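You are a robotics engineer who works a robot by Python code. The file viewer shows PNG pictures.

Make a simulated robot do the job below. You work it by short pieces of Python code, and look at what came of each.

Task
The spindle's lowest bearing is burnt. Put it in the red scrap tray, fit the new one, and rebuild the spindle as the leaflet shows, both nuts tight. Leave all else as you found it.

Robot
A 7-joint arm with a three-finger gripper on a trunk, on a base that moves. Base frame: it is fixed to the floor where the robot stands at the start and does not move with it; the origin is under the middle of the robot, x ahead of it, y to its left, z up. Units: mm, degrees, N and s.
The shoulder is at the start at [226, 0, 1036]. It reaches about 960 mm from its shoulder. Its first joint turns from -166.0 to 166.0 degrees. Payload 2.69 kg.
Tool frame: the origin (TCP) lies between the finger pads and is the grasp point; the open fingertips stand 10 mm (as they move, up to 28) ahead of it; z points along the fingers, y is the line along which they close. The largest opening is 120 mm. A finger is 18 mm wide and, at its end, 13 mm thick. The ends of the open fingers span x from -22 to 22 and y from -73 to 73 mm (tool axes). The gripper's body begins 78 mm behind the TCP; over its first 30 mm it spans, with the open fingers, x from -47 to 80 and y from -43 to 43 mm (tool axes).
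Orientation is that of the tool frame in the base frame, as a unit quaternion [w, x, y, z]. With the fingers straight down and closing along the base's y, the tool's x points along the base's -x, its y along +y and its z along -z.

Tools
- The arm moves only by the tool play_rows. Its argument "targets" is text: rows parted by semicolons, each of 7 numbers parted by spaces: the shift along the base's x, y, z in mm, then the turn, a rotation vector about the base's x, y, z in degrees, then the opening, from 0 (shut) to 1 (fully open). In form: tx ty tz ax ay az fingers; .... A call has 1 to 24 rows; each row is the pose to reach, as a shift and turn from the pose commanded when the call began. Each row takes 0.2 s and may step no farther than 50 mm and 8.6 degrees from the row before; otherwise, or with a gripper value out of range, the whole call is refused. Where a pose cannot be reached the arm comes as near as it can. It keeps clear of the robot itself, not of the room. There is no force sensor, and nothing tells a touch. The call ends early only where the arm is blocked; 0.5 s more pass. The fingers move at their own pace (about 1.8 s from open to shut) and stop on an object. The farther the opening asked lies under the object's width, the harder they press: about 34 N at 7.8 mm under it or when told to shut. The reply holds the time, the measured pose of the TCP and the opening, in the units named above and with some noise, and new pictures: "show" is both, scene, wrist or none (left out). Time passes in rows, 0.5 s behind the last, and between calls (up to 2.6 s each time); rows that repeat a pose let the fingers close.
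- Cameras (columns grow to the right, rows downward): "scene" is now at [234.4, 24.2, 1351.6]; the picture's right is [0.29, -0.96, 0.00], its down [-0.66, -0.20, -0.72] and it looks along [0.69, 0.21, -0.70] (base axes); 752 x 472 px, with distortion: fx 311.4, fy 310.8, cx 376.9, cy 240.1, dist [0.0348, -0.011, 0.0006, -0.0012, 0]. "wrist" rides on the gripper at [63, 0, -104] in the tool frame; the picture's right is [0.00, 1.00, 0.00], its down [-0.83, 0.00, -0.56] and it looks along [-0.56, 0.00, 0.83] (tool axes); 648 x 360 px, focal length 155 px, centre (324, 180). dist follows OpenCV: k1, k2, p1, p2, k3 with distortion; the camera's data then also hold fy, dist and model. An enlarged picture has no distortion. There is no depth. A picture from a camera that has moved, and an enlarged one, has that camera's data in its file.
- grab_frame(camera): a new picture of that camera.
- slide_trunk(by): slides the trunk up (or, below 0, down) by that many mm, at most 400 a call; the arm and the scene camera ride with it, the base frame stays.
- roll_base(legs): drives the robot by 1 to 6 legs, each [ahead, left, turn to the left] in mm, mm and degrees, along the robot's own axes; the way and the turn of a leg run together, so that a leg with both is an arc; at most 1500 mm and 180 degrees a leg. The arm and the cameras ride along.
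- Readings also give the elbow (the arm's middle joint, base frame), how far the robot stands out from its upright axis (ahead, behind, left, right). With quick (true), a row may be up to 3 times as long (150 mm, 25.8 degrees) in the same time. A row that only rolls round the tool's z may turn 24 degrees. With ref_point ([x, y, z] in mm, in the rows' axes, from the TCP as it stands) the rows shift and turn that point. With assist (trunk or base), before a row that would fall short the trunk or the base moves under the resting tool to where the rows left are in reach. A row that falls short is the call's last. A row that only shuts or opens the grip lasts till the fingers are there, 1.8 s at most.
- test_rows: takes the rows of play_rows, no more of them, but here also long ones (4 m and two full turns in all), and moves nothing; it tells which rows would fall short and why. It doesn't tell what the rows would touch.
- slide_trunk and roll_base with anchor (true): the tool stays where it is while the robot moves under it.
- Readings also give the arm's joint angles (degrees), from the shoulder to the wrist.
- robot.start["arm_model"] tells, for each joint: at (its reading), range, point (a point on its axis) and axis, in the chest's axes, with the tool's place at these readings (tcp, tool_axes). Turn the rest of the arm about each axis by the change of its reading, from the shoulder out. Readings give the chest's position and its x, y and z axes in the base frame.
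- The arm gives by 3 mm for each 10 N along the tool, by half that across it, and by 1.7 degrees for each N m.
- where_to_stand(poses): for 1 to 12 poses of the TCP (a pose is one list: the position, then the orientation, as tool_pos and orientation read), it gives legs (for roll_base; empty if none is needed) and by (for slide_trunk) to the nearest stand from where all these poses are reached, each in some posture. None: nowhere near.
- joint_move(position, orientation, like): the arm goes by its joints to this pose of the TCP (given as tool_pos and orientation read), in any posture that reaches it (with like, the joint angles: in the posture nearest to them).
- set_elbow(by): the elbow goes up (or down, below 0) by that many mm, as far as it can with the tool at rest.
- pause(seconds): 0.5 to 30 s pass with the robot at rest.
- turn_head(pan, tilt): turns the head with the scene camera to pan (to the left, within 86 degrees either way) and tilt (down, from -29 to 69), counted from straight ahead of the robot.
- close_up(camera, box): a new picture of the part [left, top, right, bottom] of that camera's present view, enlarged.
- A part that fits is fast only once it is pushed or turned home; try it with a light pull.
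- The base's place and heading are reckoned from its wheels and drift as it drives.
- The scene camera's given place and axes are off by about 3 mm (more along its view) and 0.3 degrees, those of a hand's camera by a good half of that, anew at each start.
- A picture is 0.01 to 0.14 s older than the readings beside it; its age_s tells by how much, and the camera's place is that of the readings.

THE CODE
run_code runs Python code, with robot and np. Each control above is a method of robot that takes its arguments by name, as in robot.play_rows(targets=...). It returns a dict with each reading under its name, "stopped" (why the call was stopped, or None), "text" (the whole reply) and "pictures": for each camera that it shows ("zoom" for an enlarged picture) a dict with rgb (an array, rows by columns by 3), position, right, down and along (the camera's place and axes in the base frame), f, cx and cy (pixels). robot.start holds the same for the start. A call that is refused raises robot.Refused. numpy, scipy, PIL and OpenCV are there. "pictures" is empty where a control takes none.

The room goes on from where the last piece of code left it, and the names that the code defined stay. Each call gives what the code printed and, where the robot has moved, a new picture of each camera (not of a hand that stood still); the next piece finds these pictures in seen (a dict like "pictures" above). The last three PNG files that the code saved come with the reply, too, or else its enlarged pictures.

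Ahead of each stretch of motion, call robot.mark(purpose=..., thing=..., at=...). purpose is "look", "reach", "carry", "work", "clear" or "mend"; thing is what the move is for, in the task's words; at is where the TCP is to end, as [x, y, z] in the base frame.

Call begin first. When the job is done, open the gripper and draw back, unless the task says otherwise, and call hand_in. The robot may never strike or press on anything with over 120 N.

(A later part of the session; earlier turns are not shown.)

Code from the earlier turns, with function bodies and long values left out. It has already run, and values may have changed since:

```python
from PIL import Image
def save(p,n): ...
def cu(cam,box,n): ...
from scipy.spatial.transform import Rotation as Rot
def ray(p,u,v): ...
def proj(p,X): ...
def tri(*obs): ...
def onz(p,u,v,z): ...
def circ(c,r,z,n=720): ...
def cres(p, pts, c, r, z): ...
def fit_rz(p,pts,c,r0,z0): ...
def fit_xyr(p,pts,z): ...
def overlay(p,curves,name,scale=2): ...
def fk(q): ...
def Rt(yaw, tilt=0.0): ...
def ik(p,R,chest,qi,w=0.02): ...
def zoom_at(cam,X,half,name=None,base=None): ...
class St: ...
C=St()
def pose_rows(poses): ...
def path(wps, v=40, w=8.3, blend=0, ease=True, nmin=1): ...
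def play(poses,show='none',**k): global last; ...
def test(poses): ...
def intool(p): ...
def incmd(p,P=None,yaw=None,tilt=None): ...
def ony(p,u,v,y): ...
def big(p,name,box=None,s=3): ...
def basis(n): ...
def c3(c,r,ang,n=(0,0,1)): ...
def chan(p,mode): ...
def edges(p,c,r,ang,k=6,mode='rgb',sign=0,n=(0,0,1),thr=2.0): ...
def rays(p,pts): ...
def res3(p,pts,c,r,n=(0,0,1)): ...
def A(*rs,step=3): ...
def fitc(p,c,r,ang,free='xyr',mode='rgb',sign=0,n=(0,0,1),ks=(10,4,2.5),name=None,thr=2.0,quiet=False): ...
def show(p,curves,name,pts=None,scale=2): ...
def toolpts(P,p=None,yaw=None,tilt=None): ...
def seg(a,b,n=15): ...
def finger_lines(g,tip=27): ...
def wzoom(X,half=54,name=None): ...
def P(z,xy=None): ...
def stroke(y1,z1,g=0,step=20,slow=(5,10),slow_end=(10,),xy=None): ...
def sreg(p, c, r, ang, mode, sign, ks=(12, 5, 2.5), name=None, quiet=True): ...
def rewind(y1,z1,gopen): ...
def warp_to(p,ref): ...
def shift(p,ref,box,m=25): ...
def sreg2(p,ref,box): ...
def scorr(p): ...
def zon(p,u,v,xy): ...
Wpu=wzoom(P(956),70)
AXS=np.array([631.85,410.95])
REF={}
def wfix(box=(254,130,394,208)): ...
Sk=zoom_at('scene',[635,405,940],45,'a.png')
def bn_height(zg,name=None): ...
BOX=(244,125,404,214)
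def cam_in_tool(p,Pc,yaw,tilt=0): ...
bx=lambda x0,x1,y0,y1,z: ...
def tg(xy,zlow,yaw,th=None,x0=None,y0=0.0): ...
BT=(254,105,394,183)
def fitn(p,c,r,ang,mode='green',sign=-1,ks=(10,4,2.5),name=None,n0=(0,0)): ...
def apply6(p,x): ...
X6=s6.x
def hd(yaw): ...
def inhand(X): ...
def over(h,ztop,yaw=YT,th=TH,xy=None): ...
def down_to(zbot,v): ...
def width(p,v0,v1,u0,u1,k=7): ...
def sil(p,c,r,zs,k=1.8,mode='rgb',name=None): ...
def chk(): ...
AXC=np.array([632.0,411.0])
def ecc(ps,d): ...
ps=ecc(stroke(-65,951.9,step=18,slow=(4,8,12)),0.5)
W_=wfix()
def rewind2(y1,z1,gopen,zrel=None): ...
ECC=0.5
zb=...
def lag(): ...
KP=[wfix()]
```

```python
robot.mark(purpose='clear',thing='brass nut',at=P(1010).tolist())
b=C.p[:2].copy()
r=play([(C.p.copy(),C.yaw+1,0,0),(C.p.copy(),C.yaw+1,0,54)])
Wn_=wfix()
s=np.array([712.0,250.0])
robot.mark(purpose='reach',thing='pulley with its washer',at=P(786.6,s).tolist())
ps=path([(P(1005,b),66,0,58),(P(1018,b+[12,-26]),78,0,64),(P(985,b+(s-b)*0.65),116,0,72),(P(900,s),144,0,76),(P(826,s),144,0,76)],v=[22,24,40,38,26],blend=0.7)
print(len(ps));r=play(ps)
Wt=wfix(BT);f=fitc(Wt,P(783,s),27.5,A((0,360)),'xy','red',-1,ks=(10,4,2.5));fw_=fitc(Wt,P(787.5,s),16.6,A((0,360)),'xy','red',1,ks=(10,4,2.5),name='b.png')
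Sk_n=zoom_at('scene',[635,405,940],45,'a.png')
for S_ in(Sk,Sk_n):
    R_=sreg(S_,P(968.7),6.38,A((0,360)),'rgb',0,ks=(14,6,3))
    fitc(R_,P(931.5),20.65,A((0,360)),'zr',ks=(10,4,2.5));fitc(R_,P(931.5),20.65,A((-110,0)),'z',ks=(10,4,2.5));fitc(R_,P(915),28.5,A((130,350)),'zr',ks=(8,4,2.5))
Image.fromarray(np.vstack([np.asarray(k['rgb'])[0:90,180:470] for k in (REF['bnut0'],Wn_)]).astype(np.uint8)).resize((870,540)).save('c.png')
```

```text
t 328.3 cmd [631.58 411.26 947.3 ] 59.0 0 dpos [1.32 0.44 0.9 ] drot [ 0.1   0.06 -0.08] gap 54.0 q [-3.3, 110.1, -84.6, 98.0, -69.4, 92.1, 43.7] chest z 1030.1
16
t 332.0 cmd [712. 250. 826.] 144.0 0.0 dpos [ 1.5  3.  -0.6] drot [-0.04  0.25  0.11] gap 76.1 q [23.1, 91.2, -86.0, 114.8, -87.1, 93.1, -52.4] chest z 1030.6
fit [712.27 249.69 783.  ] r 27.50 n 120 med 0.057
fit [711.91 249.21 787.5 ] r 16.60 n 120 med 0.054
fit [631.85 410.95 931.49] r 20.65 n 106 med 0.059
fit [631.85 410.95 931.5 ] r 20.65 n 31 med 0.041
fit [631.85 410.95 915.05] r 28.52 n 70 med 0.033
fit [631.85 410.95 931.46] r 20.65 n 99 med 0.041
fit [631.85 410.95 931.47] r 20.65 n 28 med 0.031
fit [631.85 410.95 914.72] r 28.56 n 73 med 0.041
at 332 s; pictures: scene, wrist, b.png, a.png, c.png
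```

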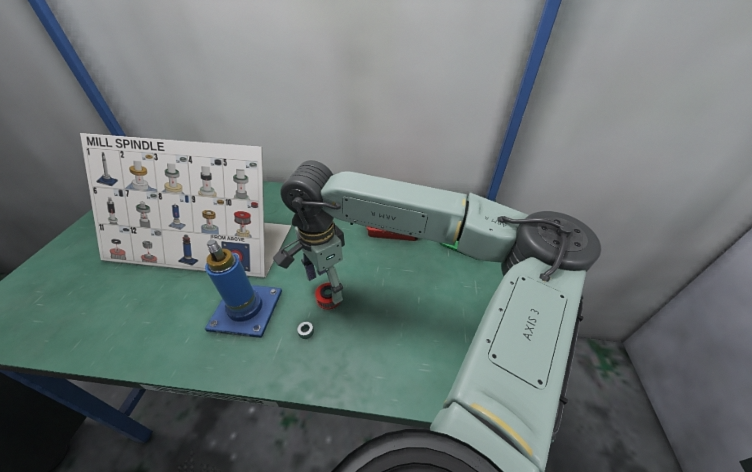

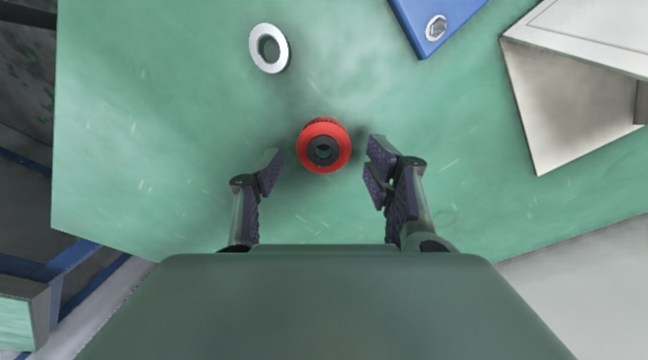

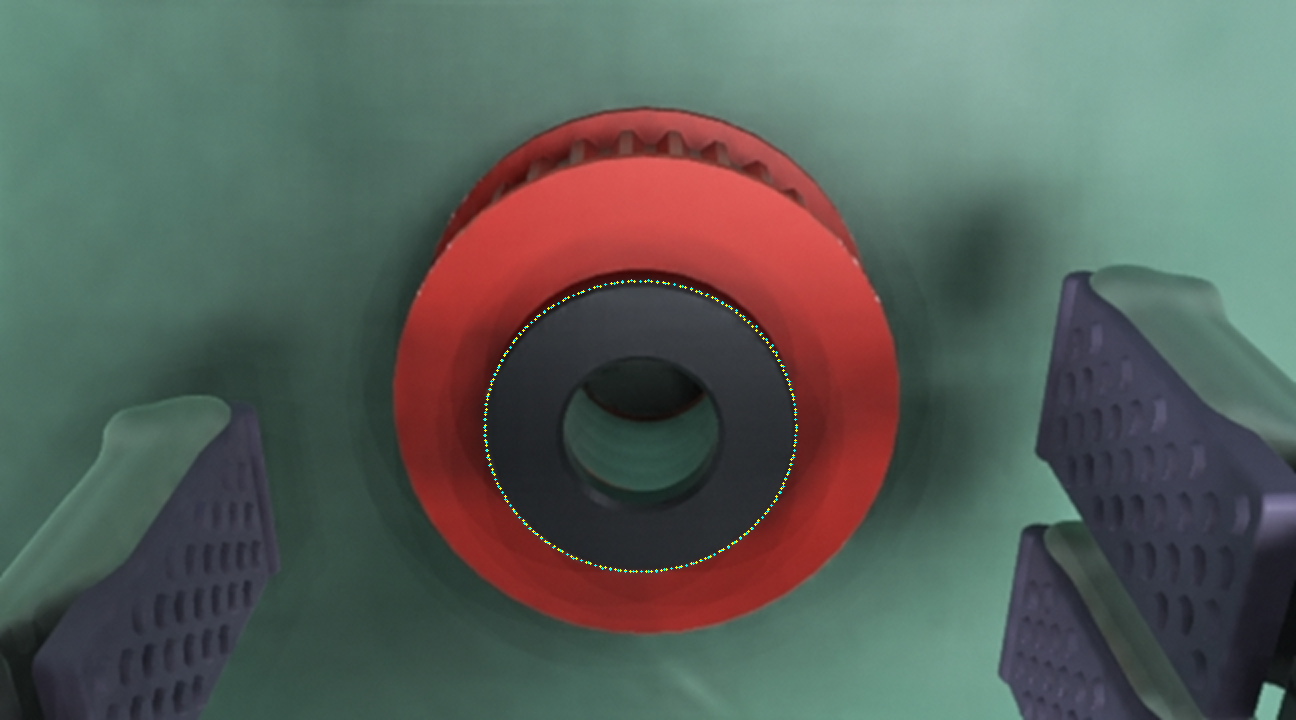

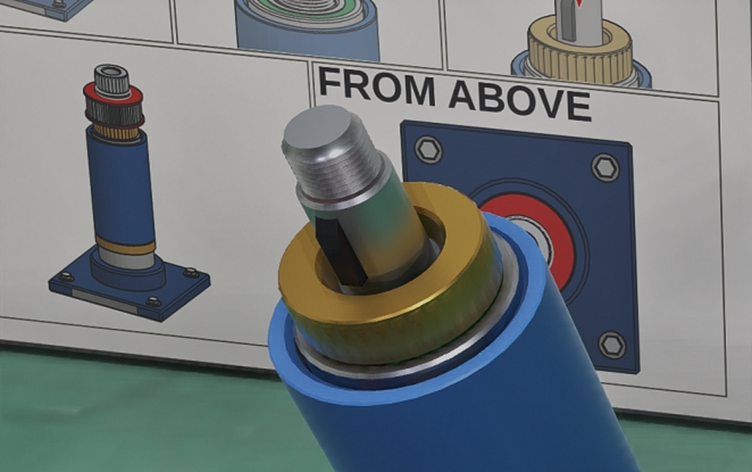

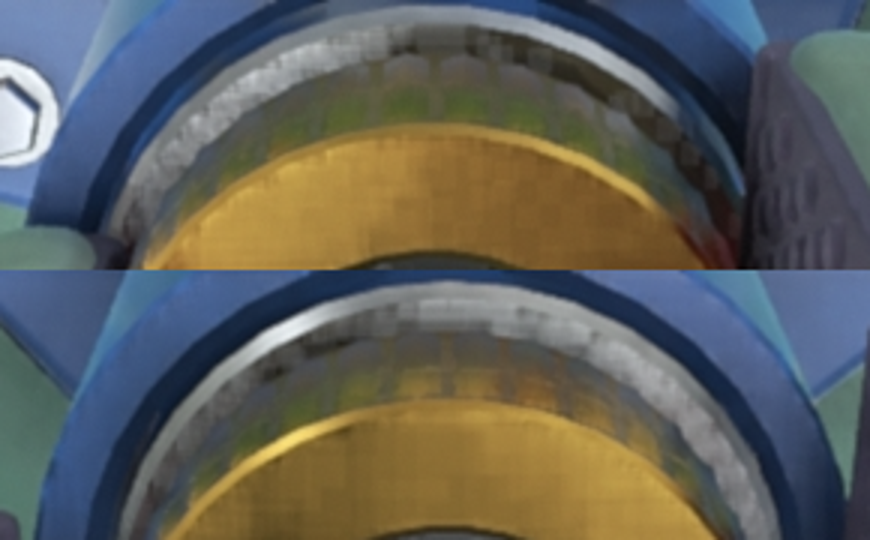

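```python
s=np.array([712.05,249.4])
r=play([(P(z,s),144,0,g) for z,g in[(817,74),(804,70),(793,66),(788,63),(786.7,60),(786.7,0)]])
W1_=wfix();f=fitc(W1_,P(783,s+[.17,.8]),27.5,A((90,200),(270,380)),'xyz','red',-1,ks=(10,4,2.5));hn=inhand(f[0]);print(hn)
assert 53<r['finger_gap']<57
robot.mark(purpose='carry',thing='pulley with its washer',at=P(959).tolist())
up=np.r_[631.9,411.1,1000.5]-Rt(144,0)@hn;print(up)
ps=path([(P(900,s),144,0,0),(P(1008,s+(AXS-s)*0.45),144,0,0),(up+[14,-28,14],144,0,0),(up+[0,0,8],144,0,0),(up,144,0,0)],v=[24,30,26,14,6],blend=0.9)
print(len(ps));r=play(ps)
Wa_=wfix()
fitc(Wa_,P(1000.5,AXS),27.5,A((90,200),(270,380)),'xyz','red',-1,ks=(10,4,2.5));fitc(Wa_,P(1005,AXS),16.6,A((0,360)),'xy','red',1,ks=(10,4,2.5))
print('teeth',shift(Wa_,REF['pulley_up'],[270,4,390,24],8),'rim',shift(Wa_,REF['pulley_up'],[175,230,480,310],8))
Image.fromarray(np.vstack([np.asarray(k['rgb'])[0:90,180:470] for k in (REF['pulley_up'],Wa_)]).astype(np.uint8)).resize((1160,720),Image.BICUBIC).save('c.png')
Sa_=zoom_at('scene',[635,405,970],52,'a.png');Ra=apply6(Sa_,X6)
Wb_=wfix((254,100,394,178));save(Wb_,'b.png')
```

```text
t 334.1 cmd [712.05 249.4  786.7 ] 144 0 dpos [1.05 1.2  1.  ] drot [ 0.11 -0.04 -0.11] gap 54.7 q [23.5, 88.7, -90.4, 115.3, -91.3, 90.2, -52.1] chest z 1032.0
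fit [712.03 250.21 781.87] r 27.50 n 74 med 0.053
[0.49 0.65 4.83]
[ 631.92  410.29 1005.33]
17
t 337.8 cmd [ 631.92  410.29 1005.33] 144.0 0.0 dpos [ 1.98  0.41 -0.53] drot [ 0.11 -0.04 -0.  ] gap 54.7 q [-4.5, 110.8, -78.0, 93.6, -68.2, 99.8, -41.8] chest z 1032.4
fit [ 631.94  411.14 1000.37] r 27.50 n 74 med 0.057
fit [ 631.64  410.69 1005.  ] r 16.60 n 120 med 0.043
teeth (array([-0.71, -4.  ]), 0.96) rim (array([-0.94, -5.63], dtype=float32), 0.99)
at 338 s; pictures: scene, wrist, a.png, w.png, b.png
```

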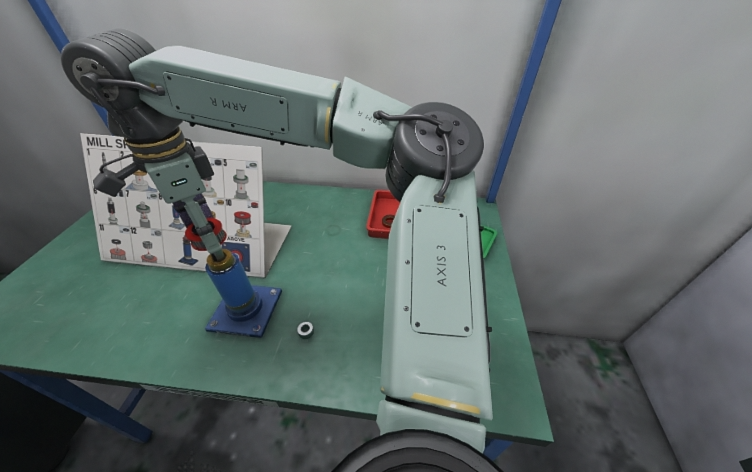

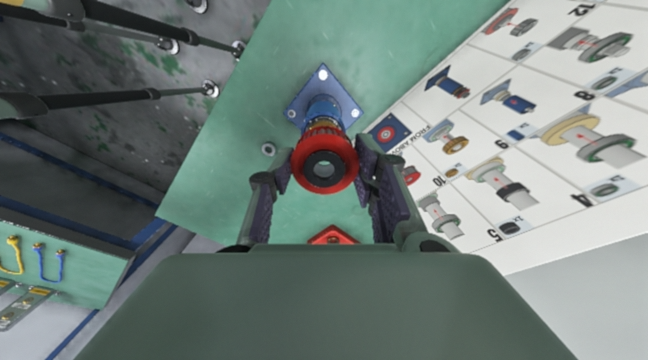

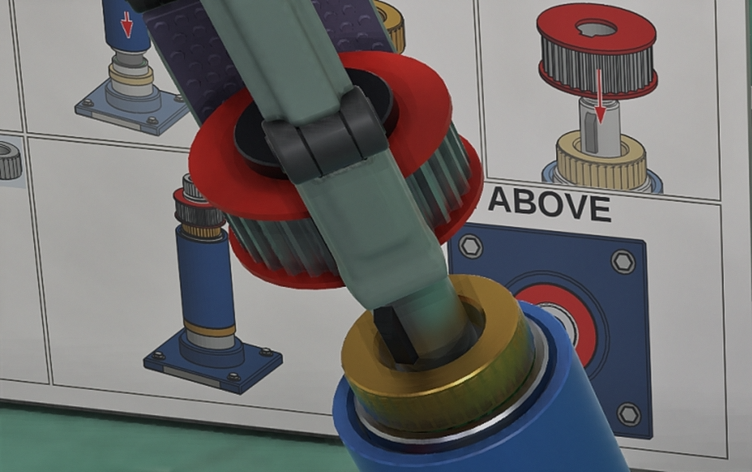

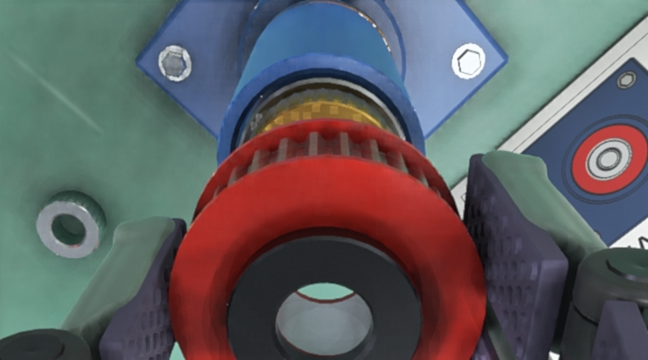

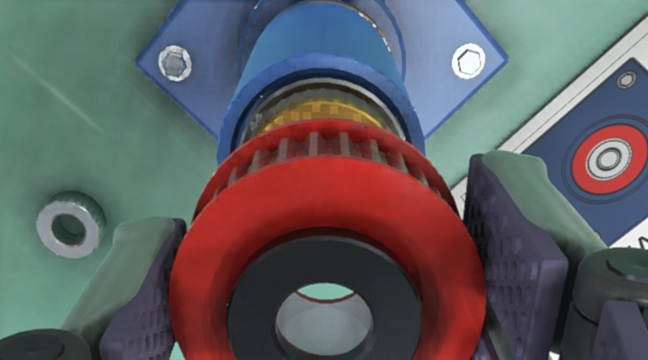

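```python
Rn=sreg(Sa_,P(931.5),20.65,A((130,360)),'rgb',0,ks=(14,6,3),quiet=False)
fp=fitc(Rn,P(1000.4),27.5,A((-70,10),(110,190)),'xy','red',-1,ks=(10,4,2.5),name='a.png')
d=fp[0][:2]-AXS;print('scene lateral',d@np.array([.81,-.59]),'depth',d@np.array([.59,.81]))
Rr0=sreg(REF['pulley_scene'],P(931.5),20.65,A((130,360)),'rgb',0,ks=(14,6,3))
fp=fitc(Rr0,P(1008.4),27.5,A((-70,10),(110,190)),'xy','red',-1,ks=(10,4,2.5));d=fp[0][:2]-AXS;print('ref scene lateral',d@np.array([.81,-.59]))
fitc(Wb_,P(915),28.0,A((70,220)),'xy',ks=(8,4,2.5))
print(onz(Wb_,175,63,771.5),onz(Wb_,468.5,61.5,771.5),(onz(Wb_,175,63,771.5)+onz(Wb_,468.5,61.5,771.5))/2)
```

```text
reg [-4.16  5.45 -2.63] 71 0.026
fit [ 630.64  410.78 1000.4 ] r 27.50 n 43 med 0.053
scene lateral -0.8782485370523467 depth -0.8515561423240263
fit [ 630.79  409.99 1008.4 ] r 27.50 n 44 med 0.084
ref scene lateral -0.2937257525015765
fit [631.6  409.35 915.  ] r 28.00 n 46 med 0.182
[594.44 356.37 771.5 ] [670.14 461.62 771.5 ] [632.29 408.99 771.5 ]
at 338 s; pictures: a.png
```

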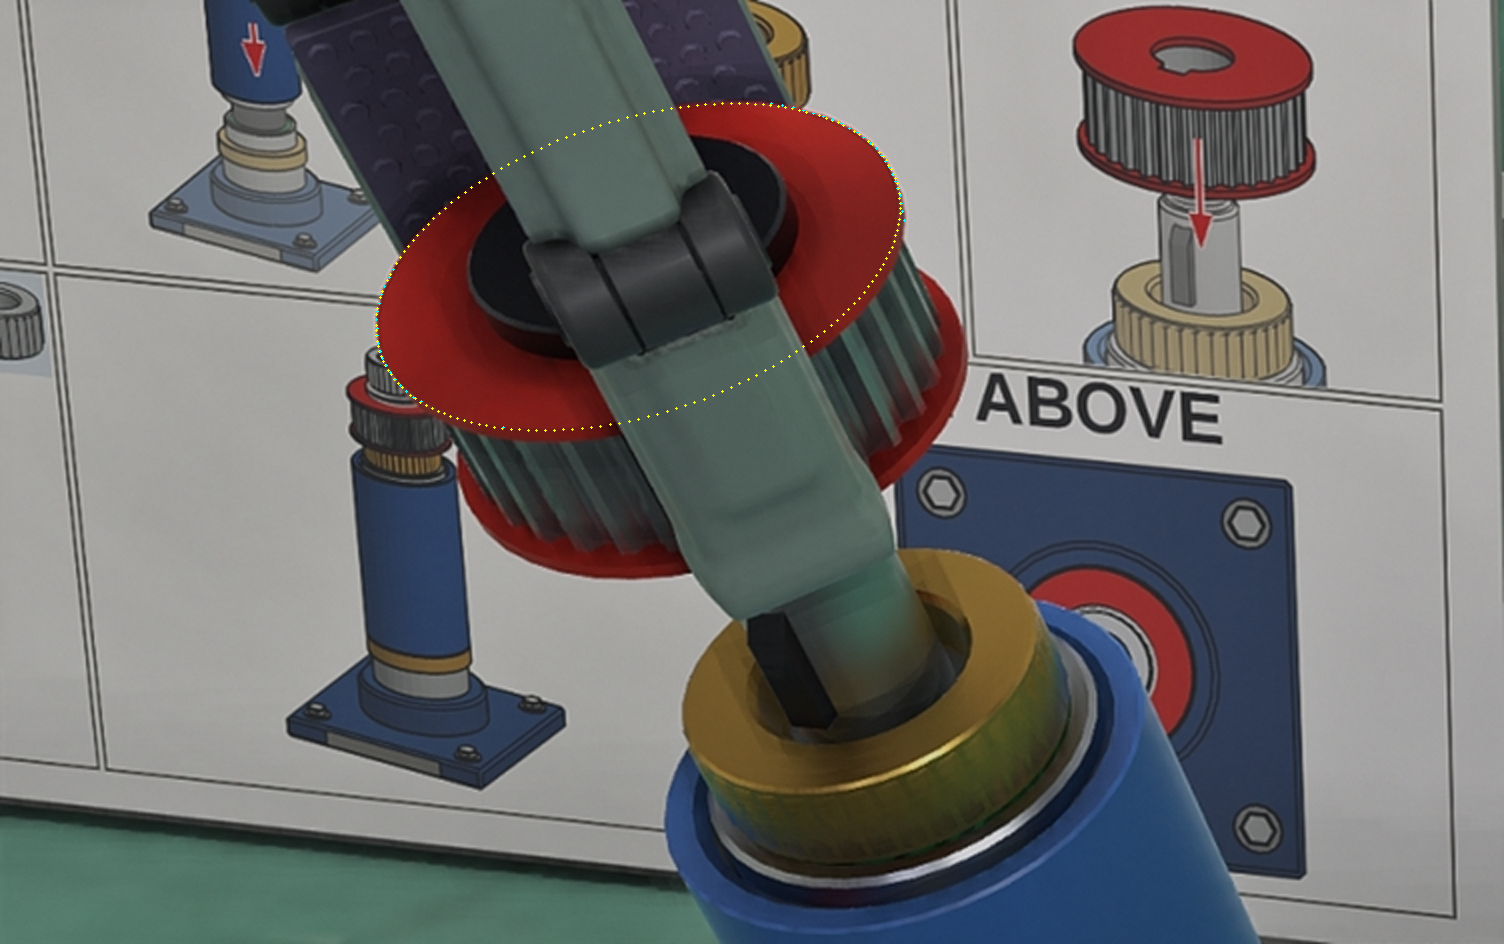

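```python
b=np.array([632.0,409.6])
r=play(path([(P(999,b),144,0,0),(P(985.5,b),144,0,0)],v=[6,6]))
W_=wfix((270,135,378,195))
fp=fitc(W_,P(980.6,b+[0,.85]),27.5,A((-20,10),(90,200),(280,340)),'xy','red',-1,ks=(10,4,2.5));fw_=fitc(W_,P(985.1,b+[-.3,.4]),16.6,A((0,360)),'xy','red',1,ks=(10,4,2.5))
big(W_,'b.png',s=2)
Sa_=zoom_at('scene',[635,405,955],52,'a.png')
Rn=sreg(Sa_,P(931.5),20.65,A((130,200),(270,330)),'rgb',0,ks=(14,6,3),quiet=False)
fp=fitc(Rn,P(980.6),27.5,A((-70,10),(110,190)),'xy','red',-1,ks=(10,4,2.5),name='a.png');d=fp[0][:2]-AXS;print('scene lateral',d@np.array([.81,-.59]))
```

```text
t 339.1 cmd [632.  409.6 985.5] 144.0 0.0 dpos [0.9 2.1 0.2] drot [ 0.11 -0.04 -0.  ] gap 54.7 q [-3.9, 109.5, -79.3, 95.6, -69.5, 98.1, -41.1] chest z 1032.4
fit [632.08 410.5  980.6 ] r 27.50 n 50 med 0.071
fit [631.79 409.98 985.1 ] r 16.60 n 120 med 0.032
reg [-4.13  5.44 -2.62] 41 0.039
fit [631.32 410.04 980.6 ] r 27.50 n 46 med 0.048
scene lateral 0.10585270776434579
at 339 s; pictures: scene, wrist, w.png, b.png, a.png
```

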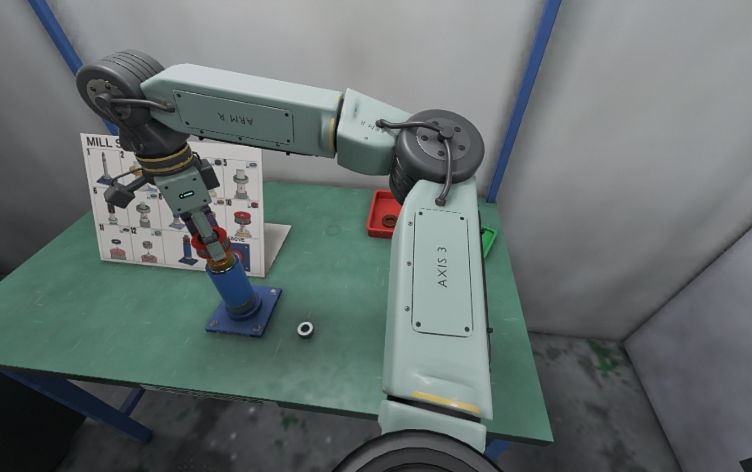

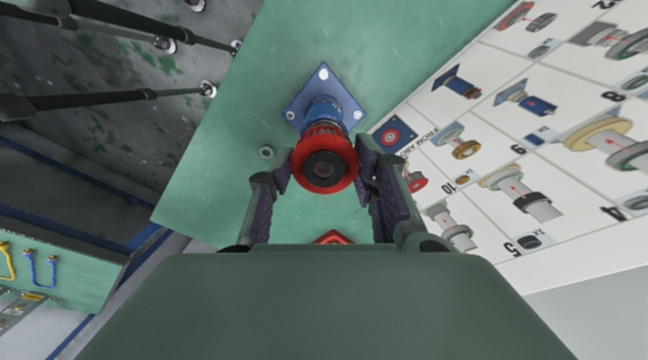

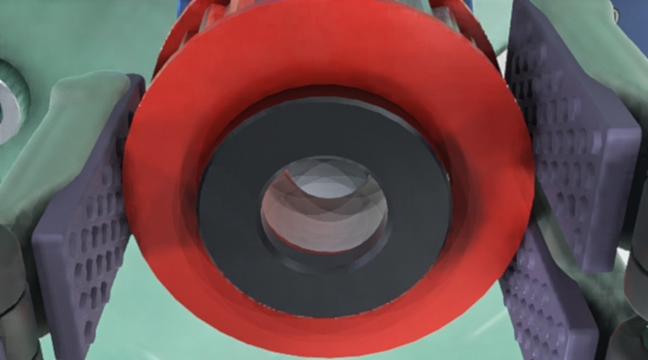

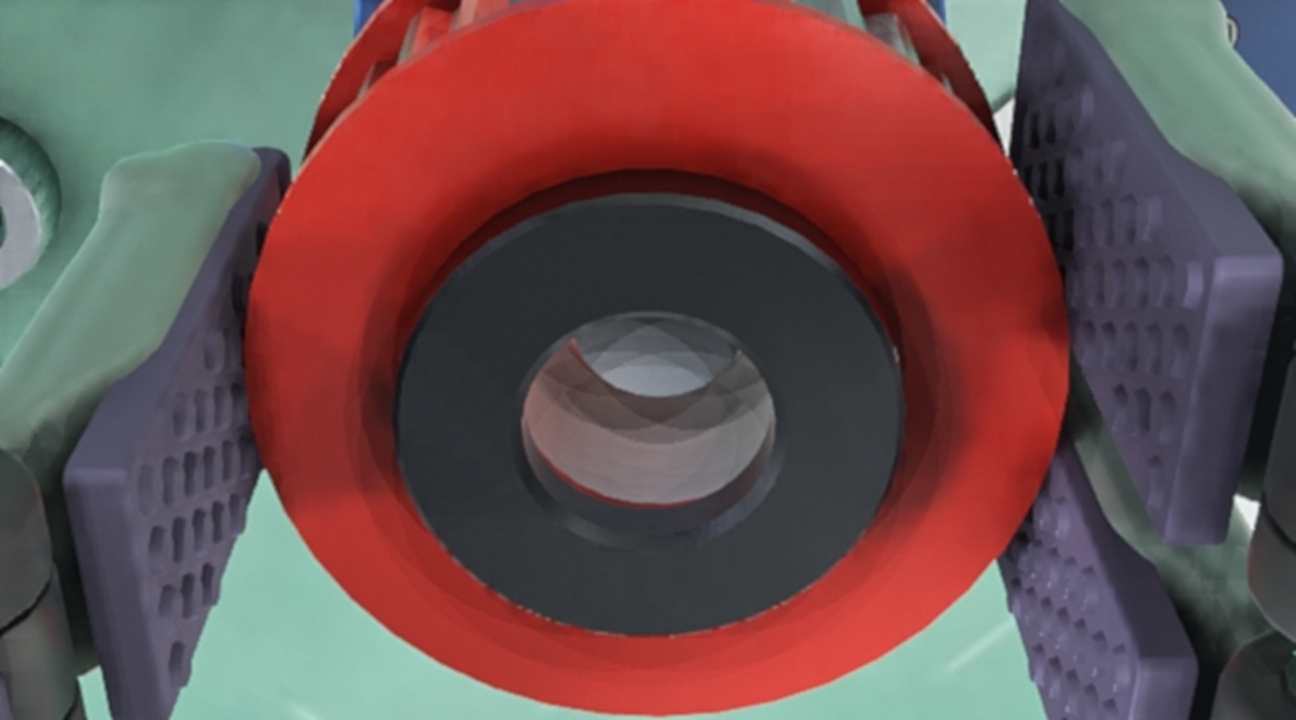

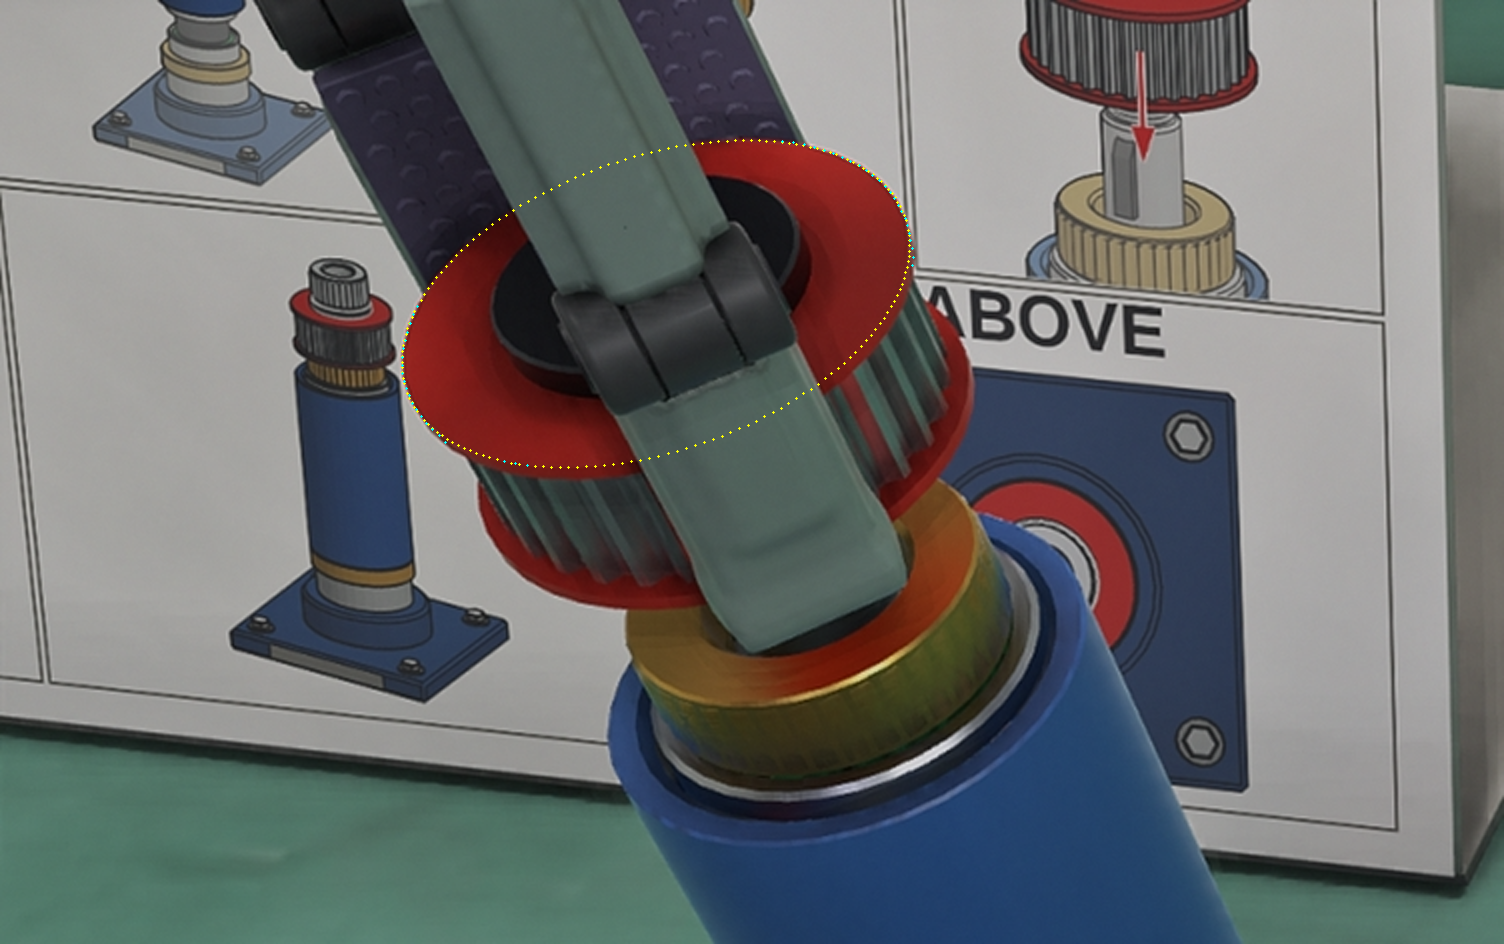

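```python
b=np.array([631.9,409.7])
r=play(path([(P(973,b),144,0,0)],v=4))
W_=wfix();fb=fitc(W_,P(968.7),6.38,A((0,360)),'xyz',ks=(12,5,3));fp=fitc(W_,P(968.1,b+[0,.85]),27.5,A((90,200),(270,380)),'xyz','red',-1,ks=(10,4,2.5));save(W_,'a.png')
assert r['tool_pos'][2]-C.p[2]<2.5 and abs(inhand(fp[0])[2]-4.9)<1.2
r=play(path([(P(962,b),144,0,0),(P(959.4,b),144,0,0)],v=[5,3]))
robot.mark(purpose='clear',thing='pulley',at=P(1010).tolist())
r=play([(P(960,b),144,0,70)])
W_=wfix();fb=fitc(W_,P(968.7),6.38,A((0,360)),'xyz',ks=(12,5,3));fp=fitc(W_,P(955.2),27.5,A((0,360)),'xyz','red',-1,ks=(10,4,2.5));fitc(W_,P(959.7),16.6,A((0,360)),'xyz','red',1,ks=(10,4,2.5));save(W_,'b.png')
print('as found');fitc(Wpu,P(968.7),6.38,A((0,360)),'xyz',ks=(12,5,3));fitc(Wpu,P(955.2),27.5,A((0,360)),'xyz','red',-1,ks=(10,4,2.5));fitc(Wpu,P(959.7),16.6,A((0,360)),'xyz','red',1,ks=(10,4,2.5))
```

```text
t 340.5 cmd [631.9 409.7 973. ] 144.0 0.0 dpos [ 1.7  1.4 -1. ] drot [ 0.11 -0.04 -0.  ] gap 54.7 q [-3.8, 108.6, -80.2, 96.5, -70.4, 97.1, -40.9] chest z 1032.4
fit [630.86 411.28 971.06] r 6.38 n 116 med 0.092
fit [632.   410.52 967.95] r 27.50 n 74 med 0.048
t 341.7 cmd [631.9 409.7 959.4] 144.0 0.0 dpos [2.7 0.6 1.8] drot [ 0.11 -0.04 -0.  ] gap 54.7 q [-3.6, 107.7, -81.0, 97.5, -71.3, 96.1, -40.5] chest z 1032.5
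t 342.5 cmd [631.9 409.7 960. ] 144 0 dpos [ 1.2  1.4 -1.3] drot [ 0.11 -0.04 -0.  ] gap 69.9 q [-3.6, 107.6, -81.1, 97.5, -71.3, 96.0, -40.5] chest z 1032.4
fit [631.77 410.71 969.28] r 6.38 n 112 med 0.027
fit [632.19 410.38 955.66] r 27.50 n 117 med 0.038
fit [631.78 410.23 960.54] r 16.60 n 120 med 0.040
as found
fit [631.78 411.11 968.78] r 6.38 n 113 med 0.020
fit [631.86 410.94 955.26] r 27.50 n 117 med 0.043
fit [631.73 411.1  960.04] r 16.60 n 120 med 0.041
at 343 s; pictures: scene, wrist, a.png, w.png, b.png
```

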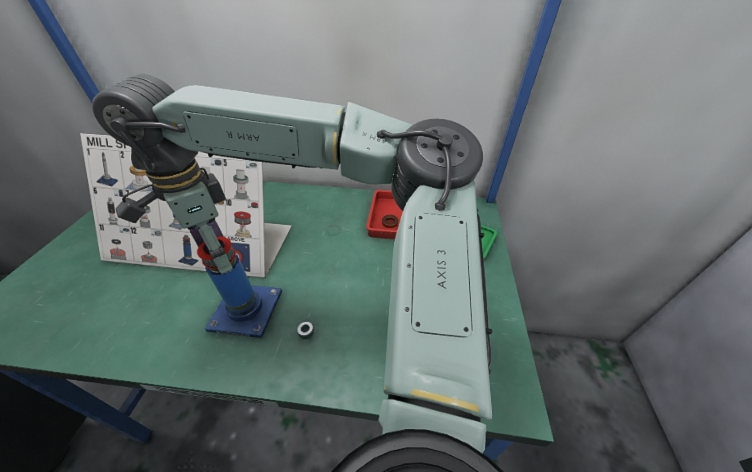

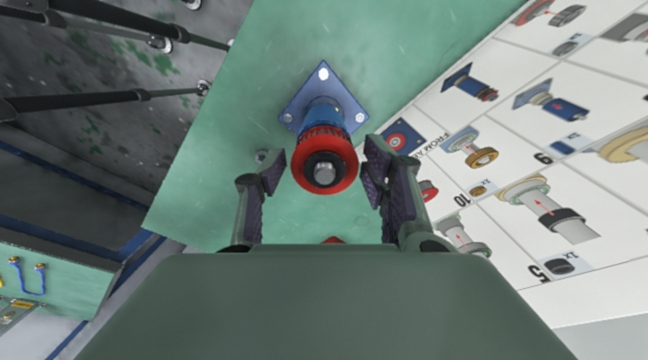

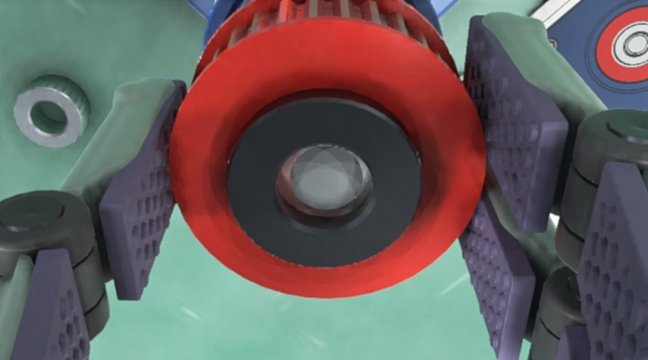

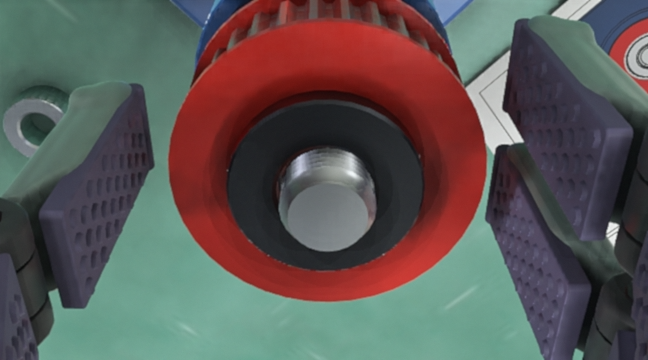

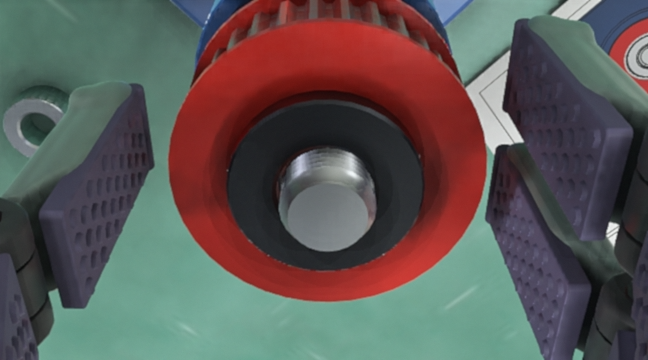

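```python
b=C.p[:2].copy(); s=np.array([620.1,262.5]); mid=(b+s)/2+[0,-10]
robot.mark(purpose='reach',thing='top nut',at=[s[0],s[1],791.0])
ps=path([(P(1005,b),144,0,70),(P(1016,b+[-2,-30]),144,0,66),(P(990,mid),144,0,60),(P(895,s),144,0,52),(P(819,s),144,0,52)],v=[24,24,40,40,26],blend=0.7)
print(len(ps)); 
for q in ps: print(np.round(q[0],1),q[1],round(q[3]))
r=play(ps)
Wt=wfix(BOX)
c,rr,pts=fitc(Wt,P(775.5,s),15.05,A((0,360)),'xy',name='a.png')
```

```text
12
[631.9 409.7 971.4] 144.0 70
[631.8 408.9 993.7] 144.0 70
[ 631.1  397.7 1008.8] 144.0 68
[ 629.4  373.3 1010.2] 144.0 65
[627.1 341.5 996.5] 144.0 62
[624.9 314.3 971.7] 144.0 59
[622.9 292.9 940.4] 144.0 56
[621.  272.7 909. ] 144.0 53
[620.1 262.9 881.1] 144.0 52
[620.1 262.5 856.2] 144.0 52
[620.1 262.5 831.4] 144.0 52
[620.1 262.5 819. ] 144.0 52
t 345.5 cmd [620.1 262.5 819. ] 144.0 0.0 dpos [ 1.2  1.8 -0.9] drot [ 0.04 -0.25 -0.11] gap 52.6 q [20.0, 97.1, -89.7, 127.4, -84.4, 86.0, -36.7] chest z 1032.4
fit [621.24 260.89 775.5 ] r 15.05 n 113 med 0.116
at 346 s; pictures: scene, wrist, w.png, a.png
```

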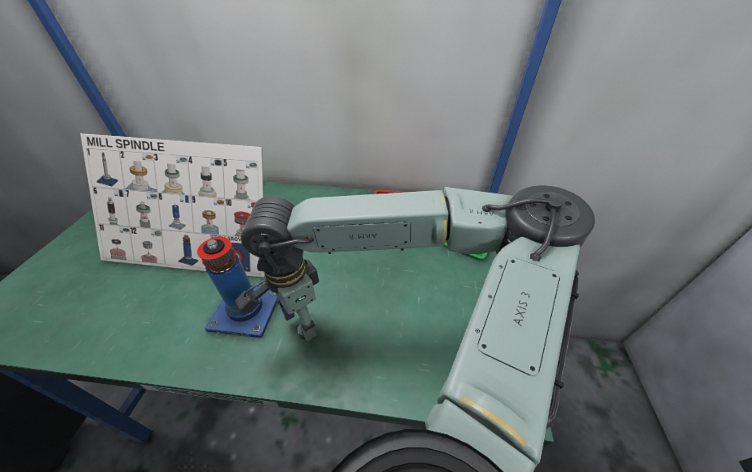

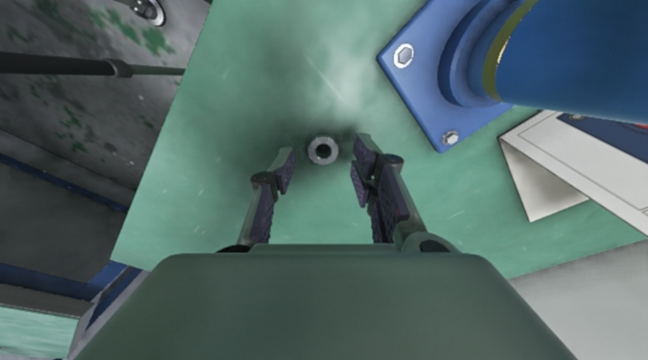

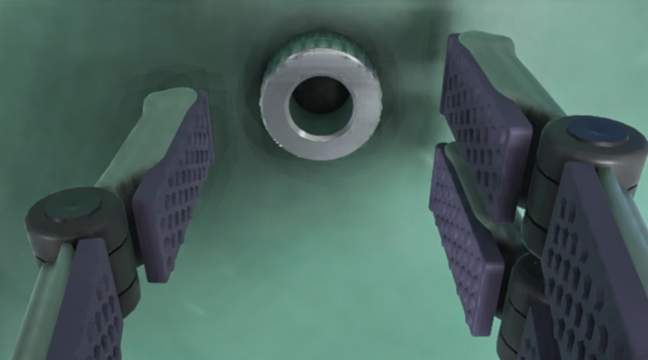

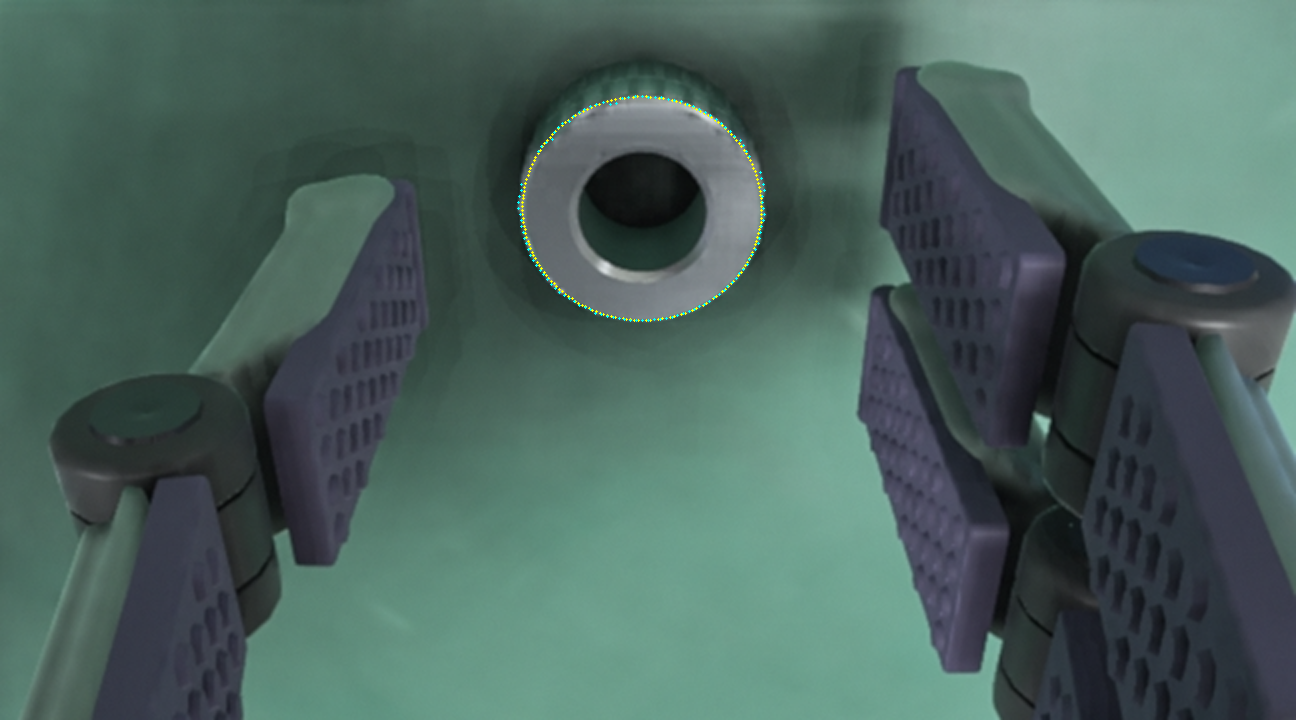

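```python
s=np.array([621.0,261.0])
ps=[(P(809,s),144,0,48),(P(797,s),144,0,44),(P(790.7,s),144,0,42),(P(790.7,s),144,0,0)]
r=play(ps)
Wt=wfix(BOX)
c,rr,pts=fitc(Wt,P(775.5,s),15.05,A((0,360)),'xy',name='a.png'); print(inhand(c))
```

```text
t 347.4 cmd [621.  261.  790.7] 144 0 dpos [1.  0.5 0.1] drot [ 0.04 -0.25 -0.11] gap 30.2 q [20.1, 95.3, -93.5, 127.6, -88.0, 84.0, -36.7] chest z 1032.4
fit [620.77 261.86 775.5 ] r 15.05 n 104 med 0.058
[ 0.69  0.56 15.2 ]
at 347 s; pictures: scene, wrist, w.png, a.png
```

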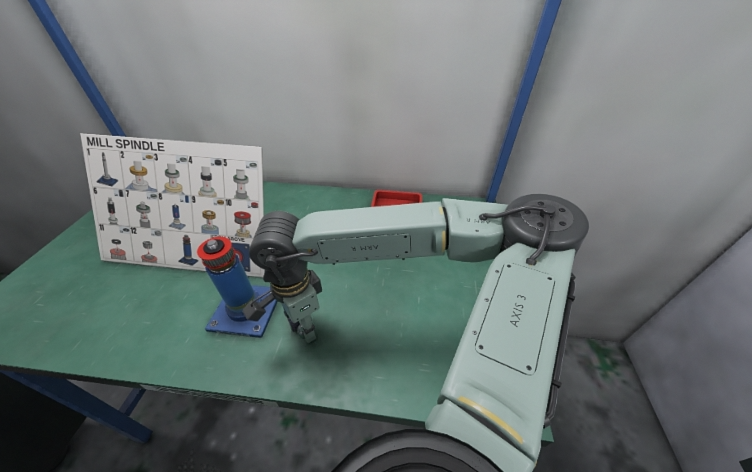

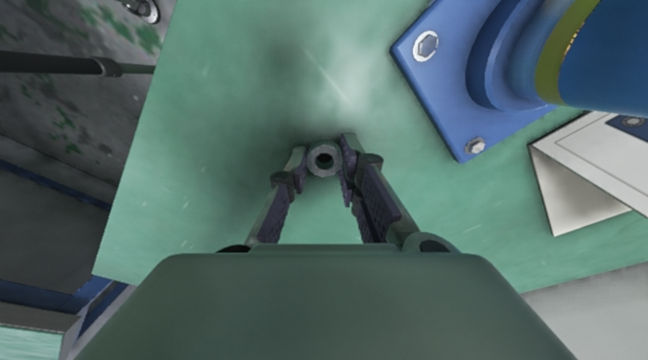

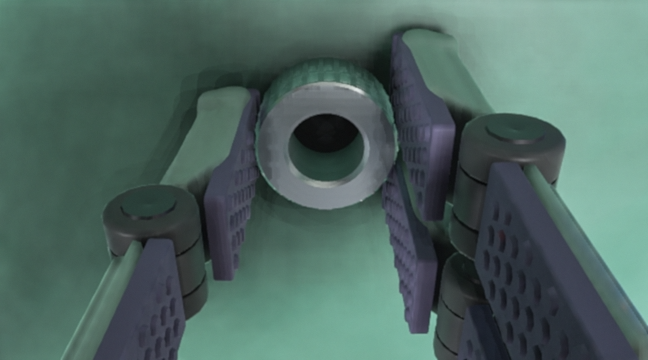

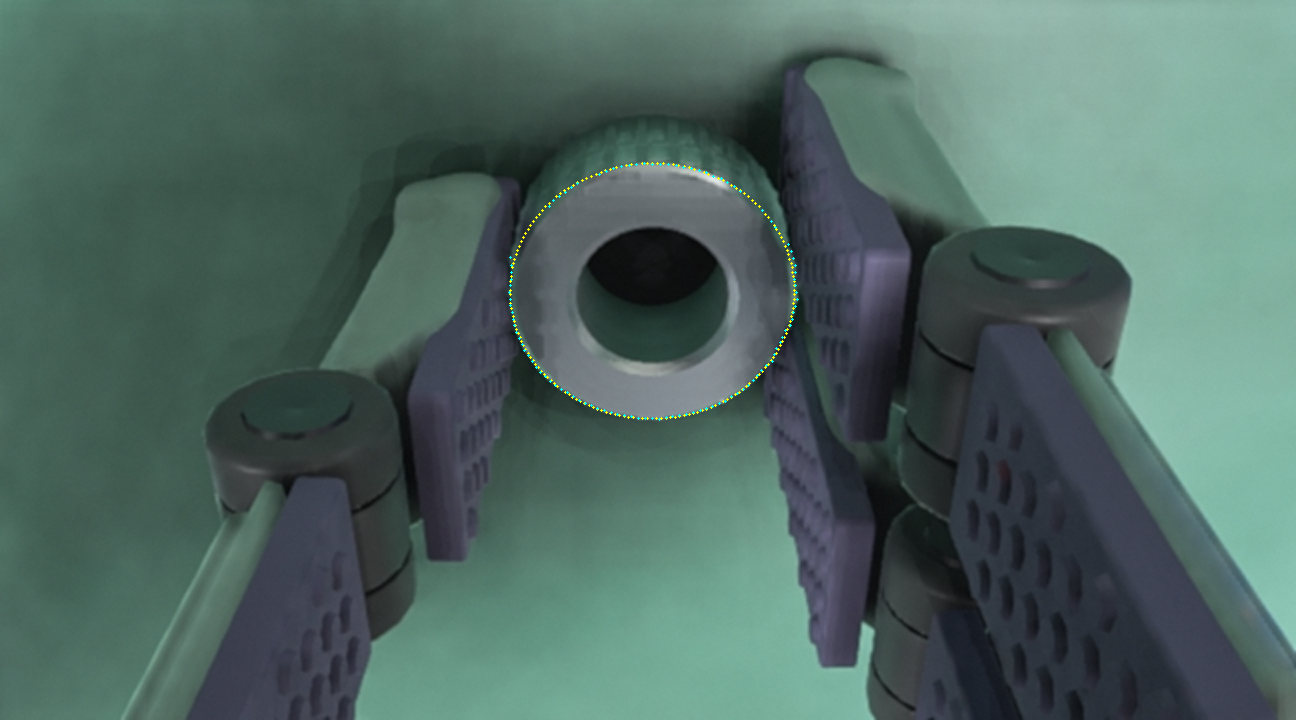

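```python
ex,ey=hd(260); b=AXC-0.69*ex-0.5*ey
robot.mark(purpose='carry',thing='top nut',at=[b[0],b[1],996.0])
mid=(b+s)/2+[0,-12]
ps=path([(P(815,s),146,0,0),(P(900,s+[0,3]),172,0,0),(P(1000,mid),214,0,0),(P(1024,b+[-2,-28]),246,0,0),(P(1020,b),258,0,0),(P(1007,b),260,0,0)],v=[20,36,40,30,20,14],blend=0.7)
for q in ps: print(np.round(q[0],1),round(q[1],1),round(q[3]))
print(robot.test_rows(targets=pose_rows(ps))['text'][:300])
r=play(ps)
Wt=wfix(BOX)
c,rr,pts=fitc(Wt,np.r_[C.p[:2]+0.69*ex+0.56*ey,C.p[2]-15.2],15.05,A((0,360)),'xy',name='a.png'); print(inhand(c))
Z=zoom_at('scene',[632,411,975],40,'z.png')
```

```text
[621.  261.  800.5] 144.8 0
[621.  261.3 822.5] 148.7 0
[621.  262.2 848.3] 156.2 0
[621.  263.1 874.9] 164.3 0
[621.3 266.5 899.7] 172.4 0
[622.2 276.2 920.3] 180.5 0
[623.3 287.9 939.6] 188.6 0
[624.4 299.5 958.9] 196.8 0
[625.5 311.2 978.3] 204.9 0
[626.6 323.3 995.7] 213.0 0
[ 627.6  337.4 1005.3] 221.1 0
[ 628.6  352.5 1011.4] 229.2 0
[ 629.6  367.5 1017.5] 237.3 0
[ 630.6  383.2 1022.1] 245.4 0
[ 631.8  400.8 1021.3] 253.4 0
[ 632.6  411.5 1013.8] 258.9 0
[ 632.6  411.6 1007. ] 260.0 0
every row is in reach
t 351.2 cmd [ 632.61  411.59 1007.  ] 260.0 0.0 dpos [2.19 0.71 0.5 ] drot [0.26 0.22 0.18] gap 30.2 q [-6.0, 106.2, -73.7, 92.9, -72.2, 104.6, -156.7] chest z 1031.6
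fit [632.26 410.95 991.8 ] r 15.05 n 105 med 0.141
[ 0.69  0.24 15.2 ]
at 351 s; pictures: scene, wrist, w.png, a.png, z.png
```

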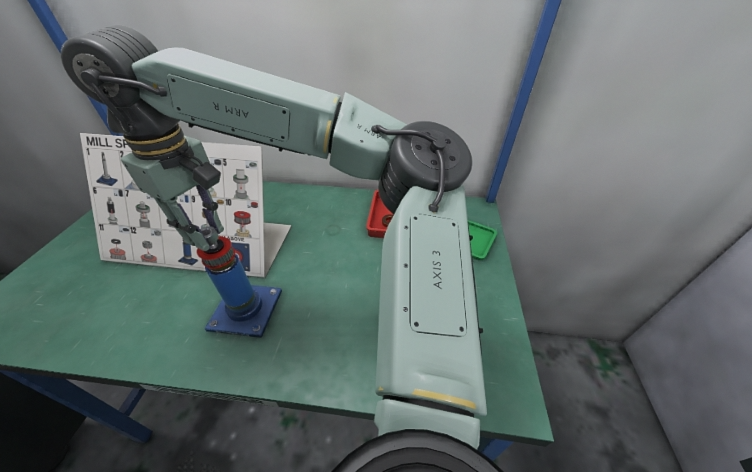

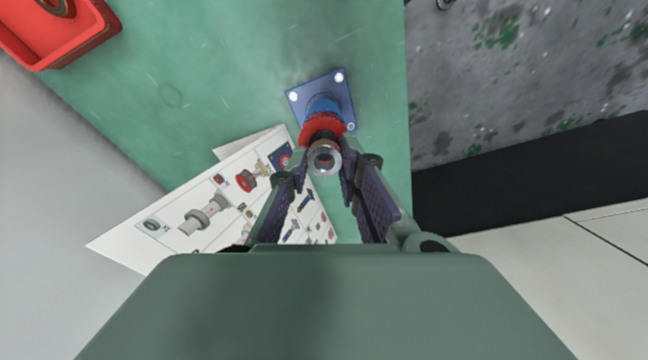

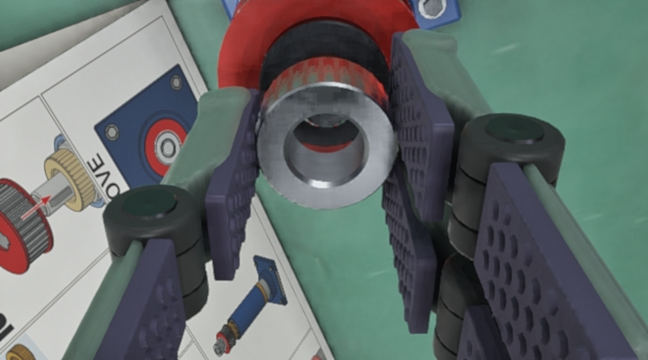

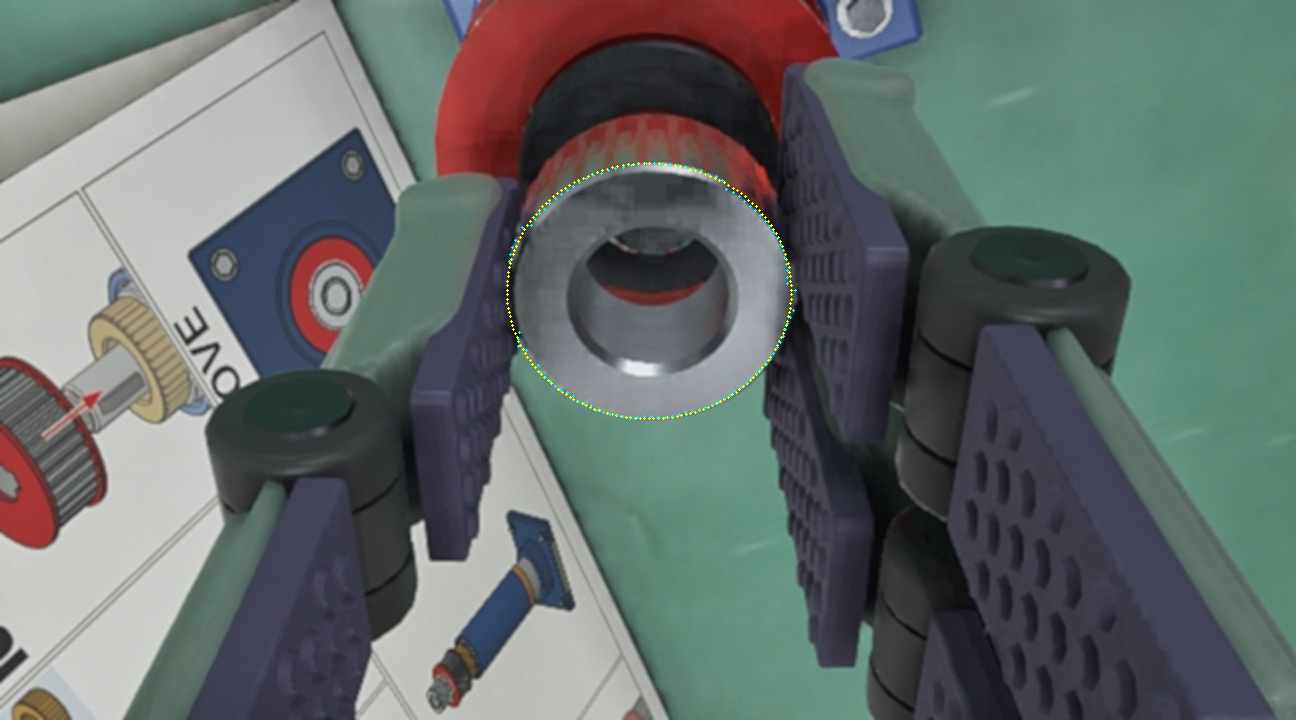

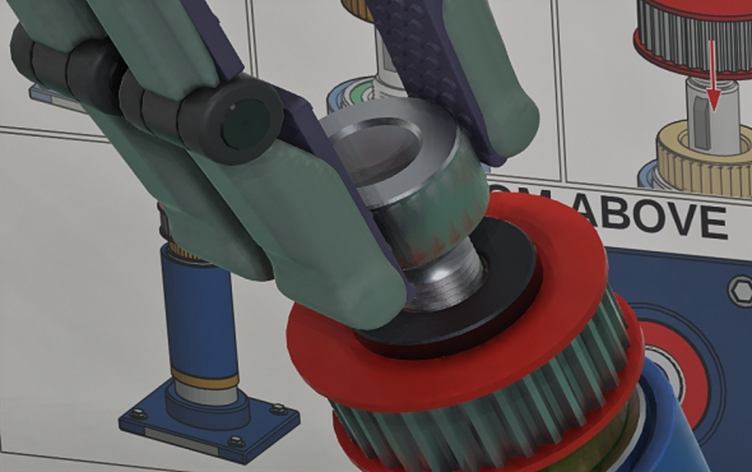

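```python
Wt=wfix(BT)
for z,r0,ang,nm in [(960,18.5,(190,330),'a.png'),(968.7,6.38,(50,110),'b.png')]:
    try:
        c2,rr,pts=fitc(Wt,P(z),r0,A(ang),'xyr' if r0>10 else 'xy',name=nm,ks=(10,4,2.5) if r0>10 else (5,2.5))
    except Exception as e: print(e)
c,rr,pts=fitc(Wt,c,15.05,A((0,360)),'xyr'); print(inhand(c))
c3_,rr,pts=fitc(Wt,c,9.1,A((0,360)),'xyr',ks=(4,2.5)); print(inhand(c3_))
```

```text
fit [631.73 407.8  960.  ] r 15.89 n 47 med 0.047
fit [632.23 410.37 968.7 ] r 6.38 n 20 med 0.034
fit [631.98 411.4  991.8 ] r 14.66 n 109 med 0.071
[ 0.29  0.59 15.2 ]
fit [631.97 411.52 991.8 ] r 9.02 n 115 med 0.094
[ 0.18  0.62 15.2 ]
at 351 s; pictures: w.png, a.png, b.png
```

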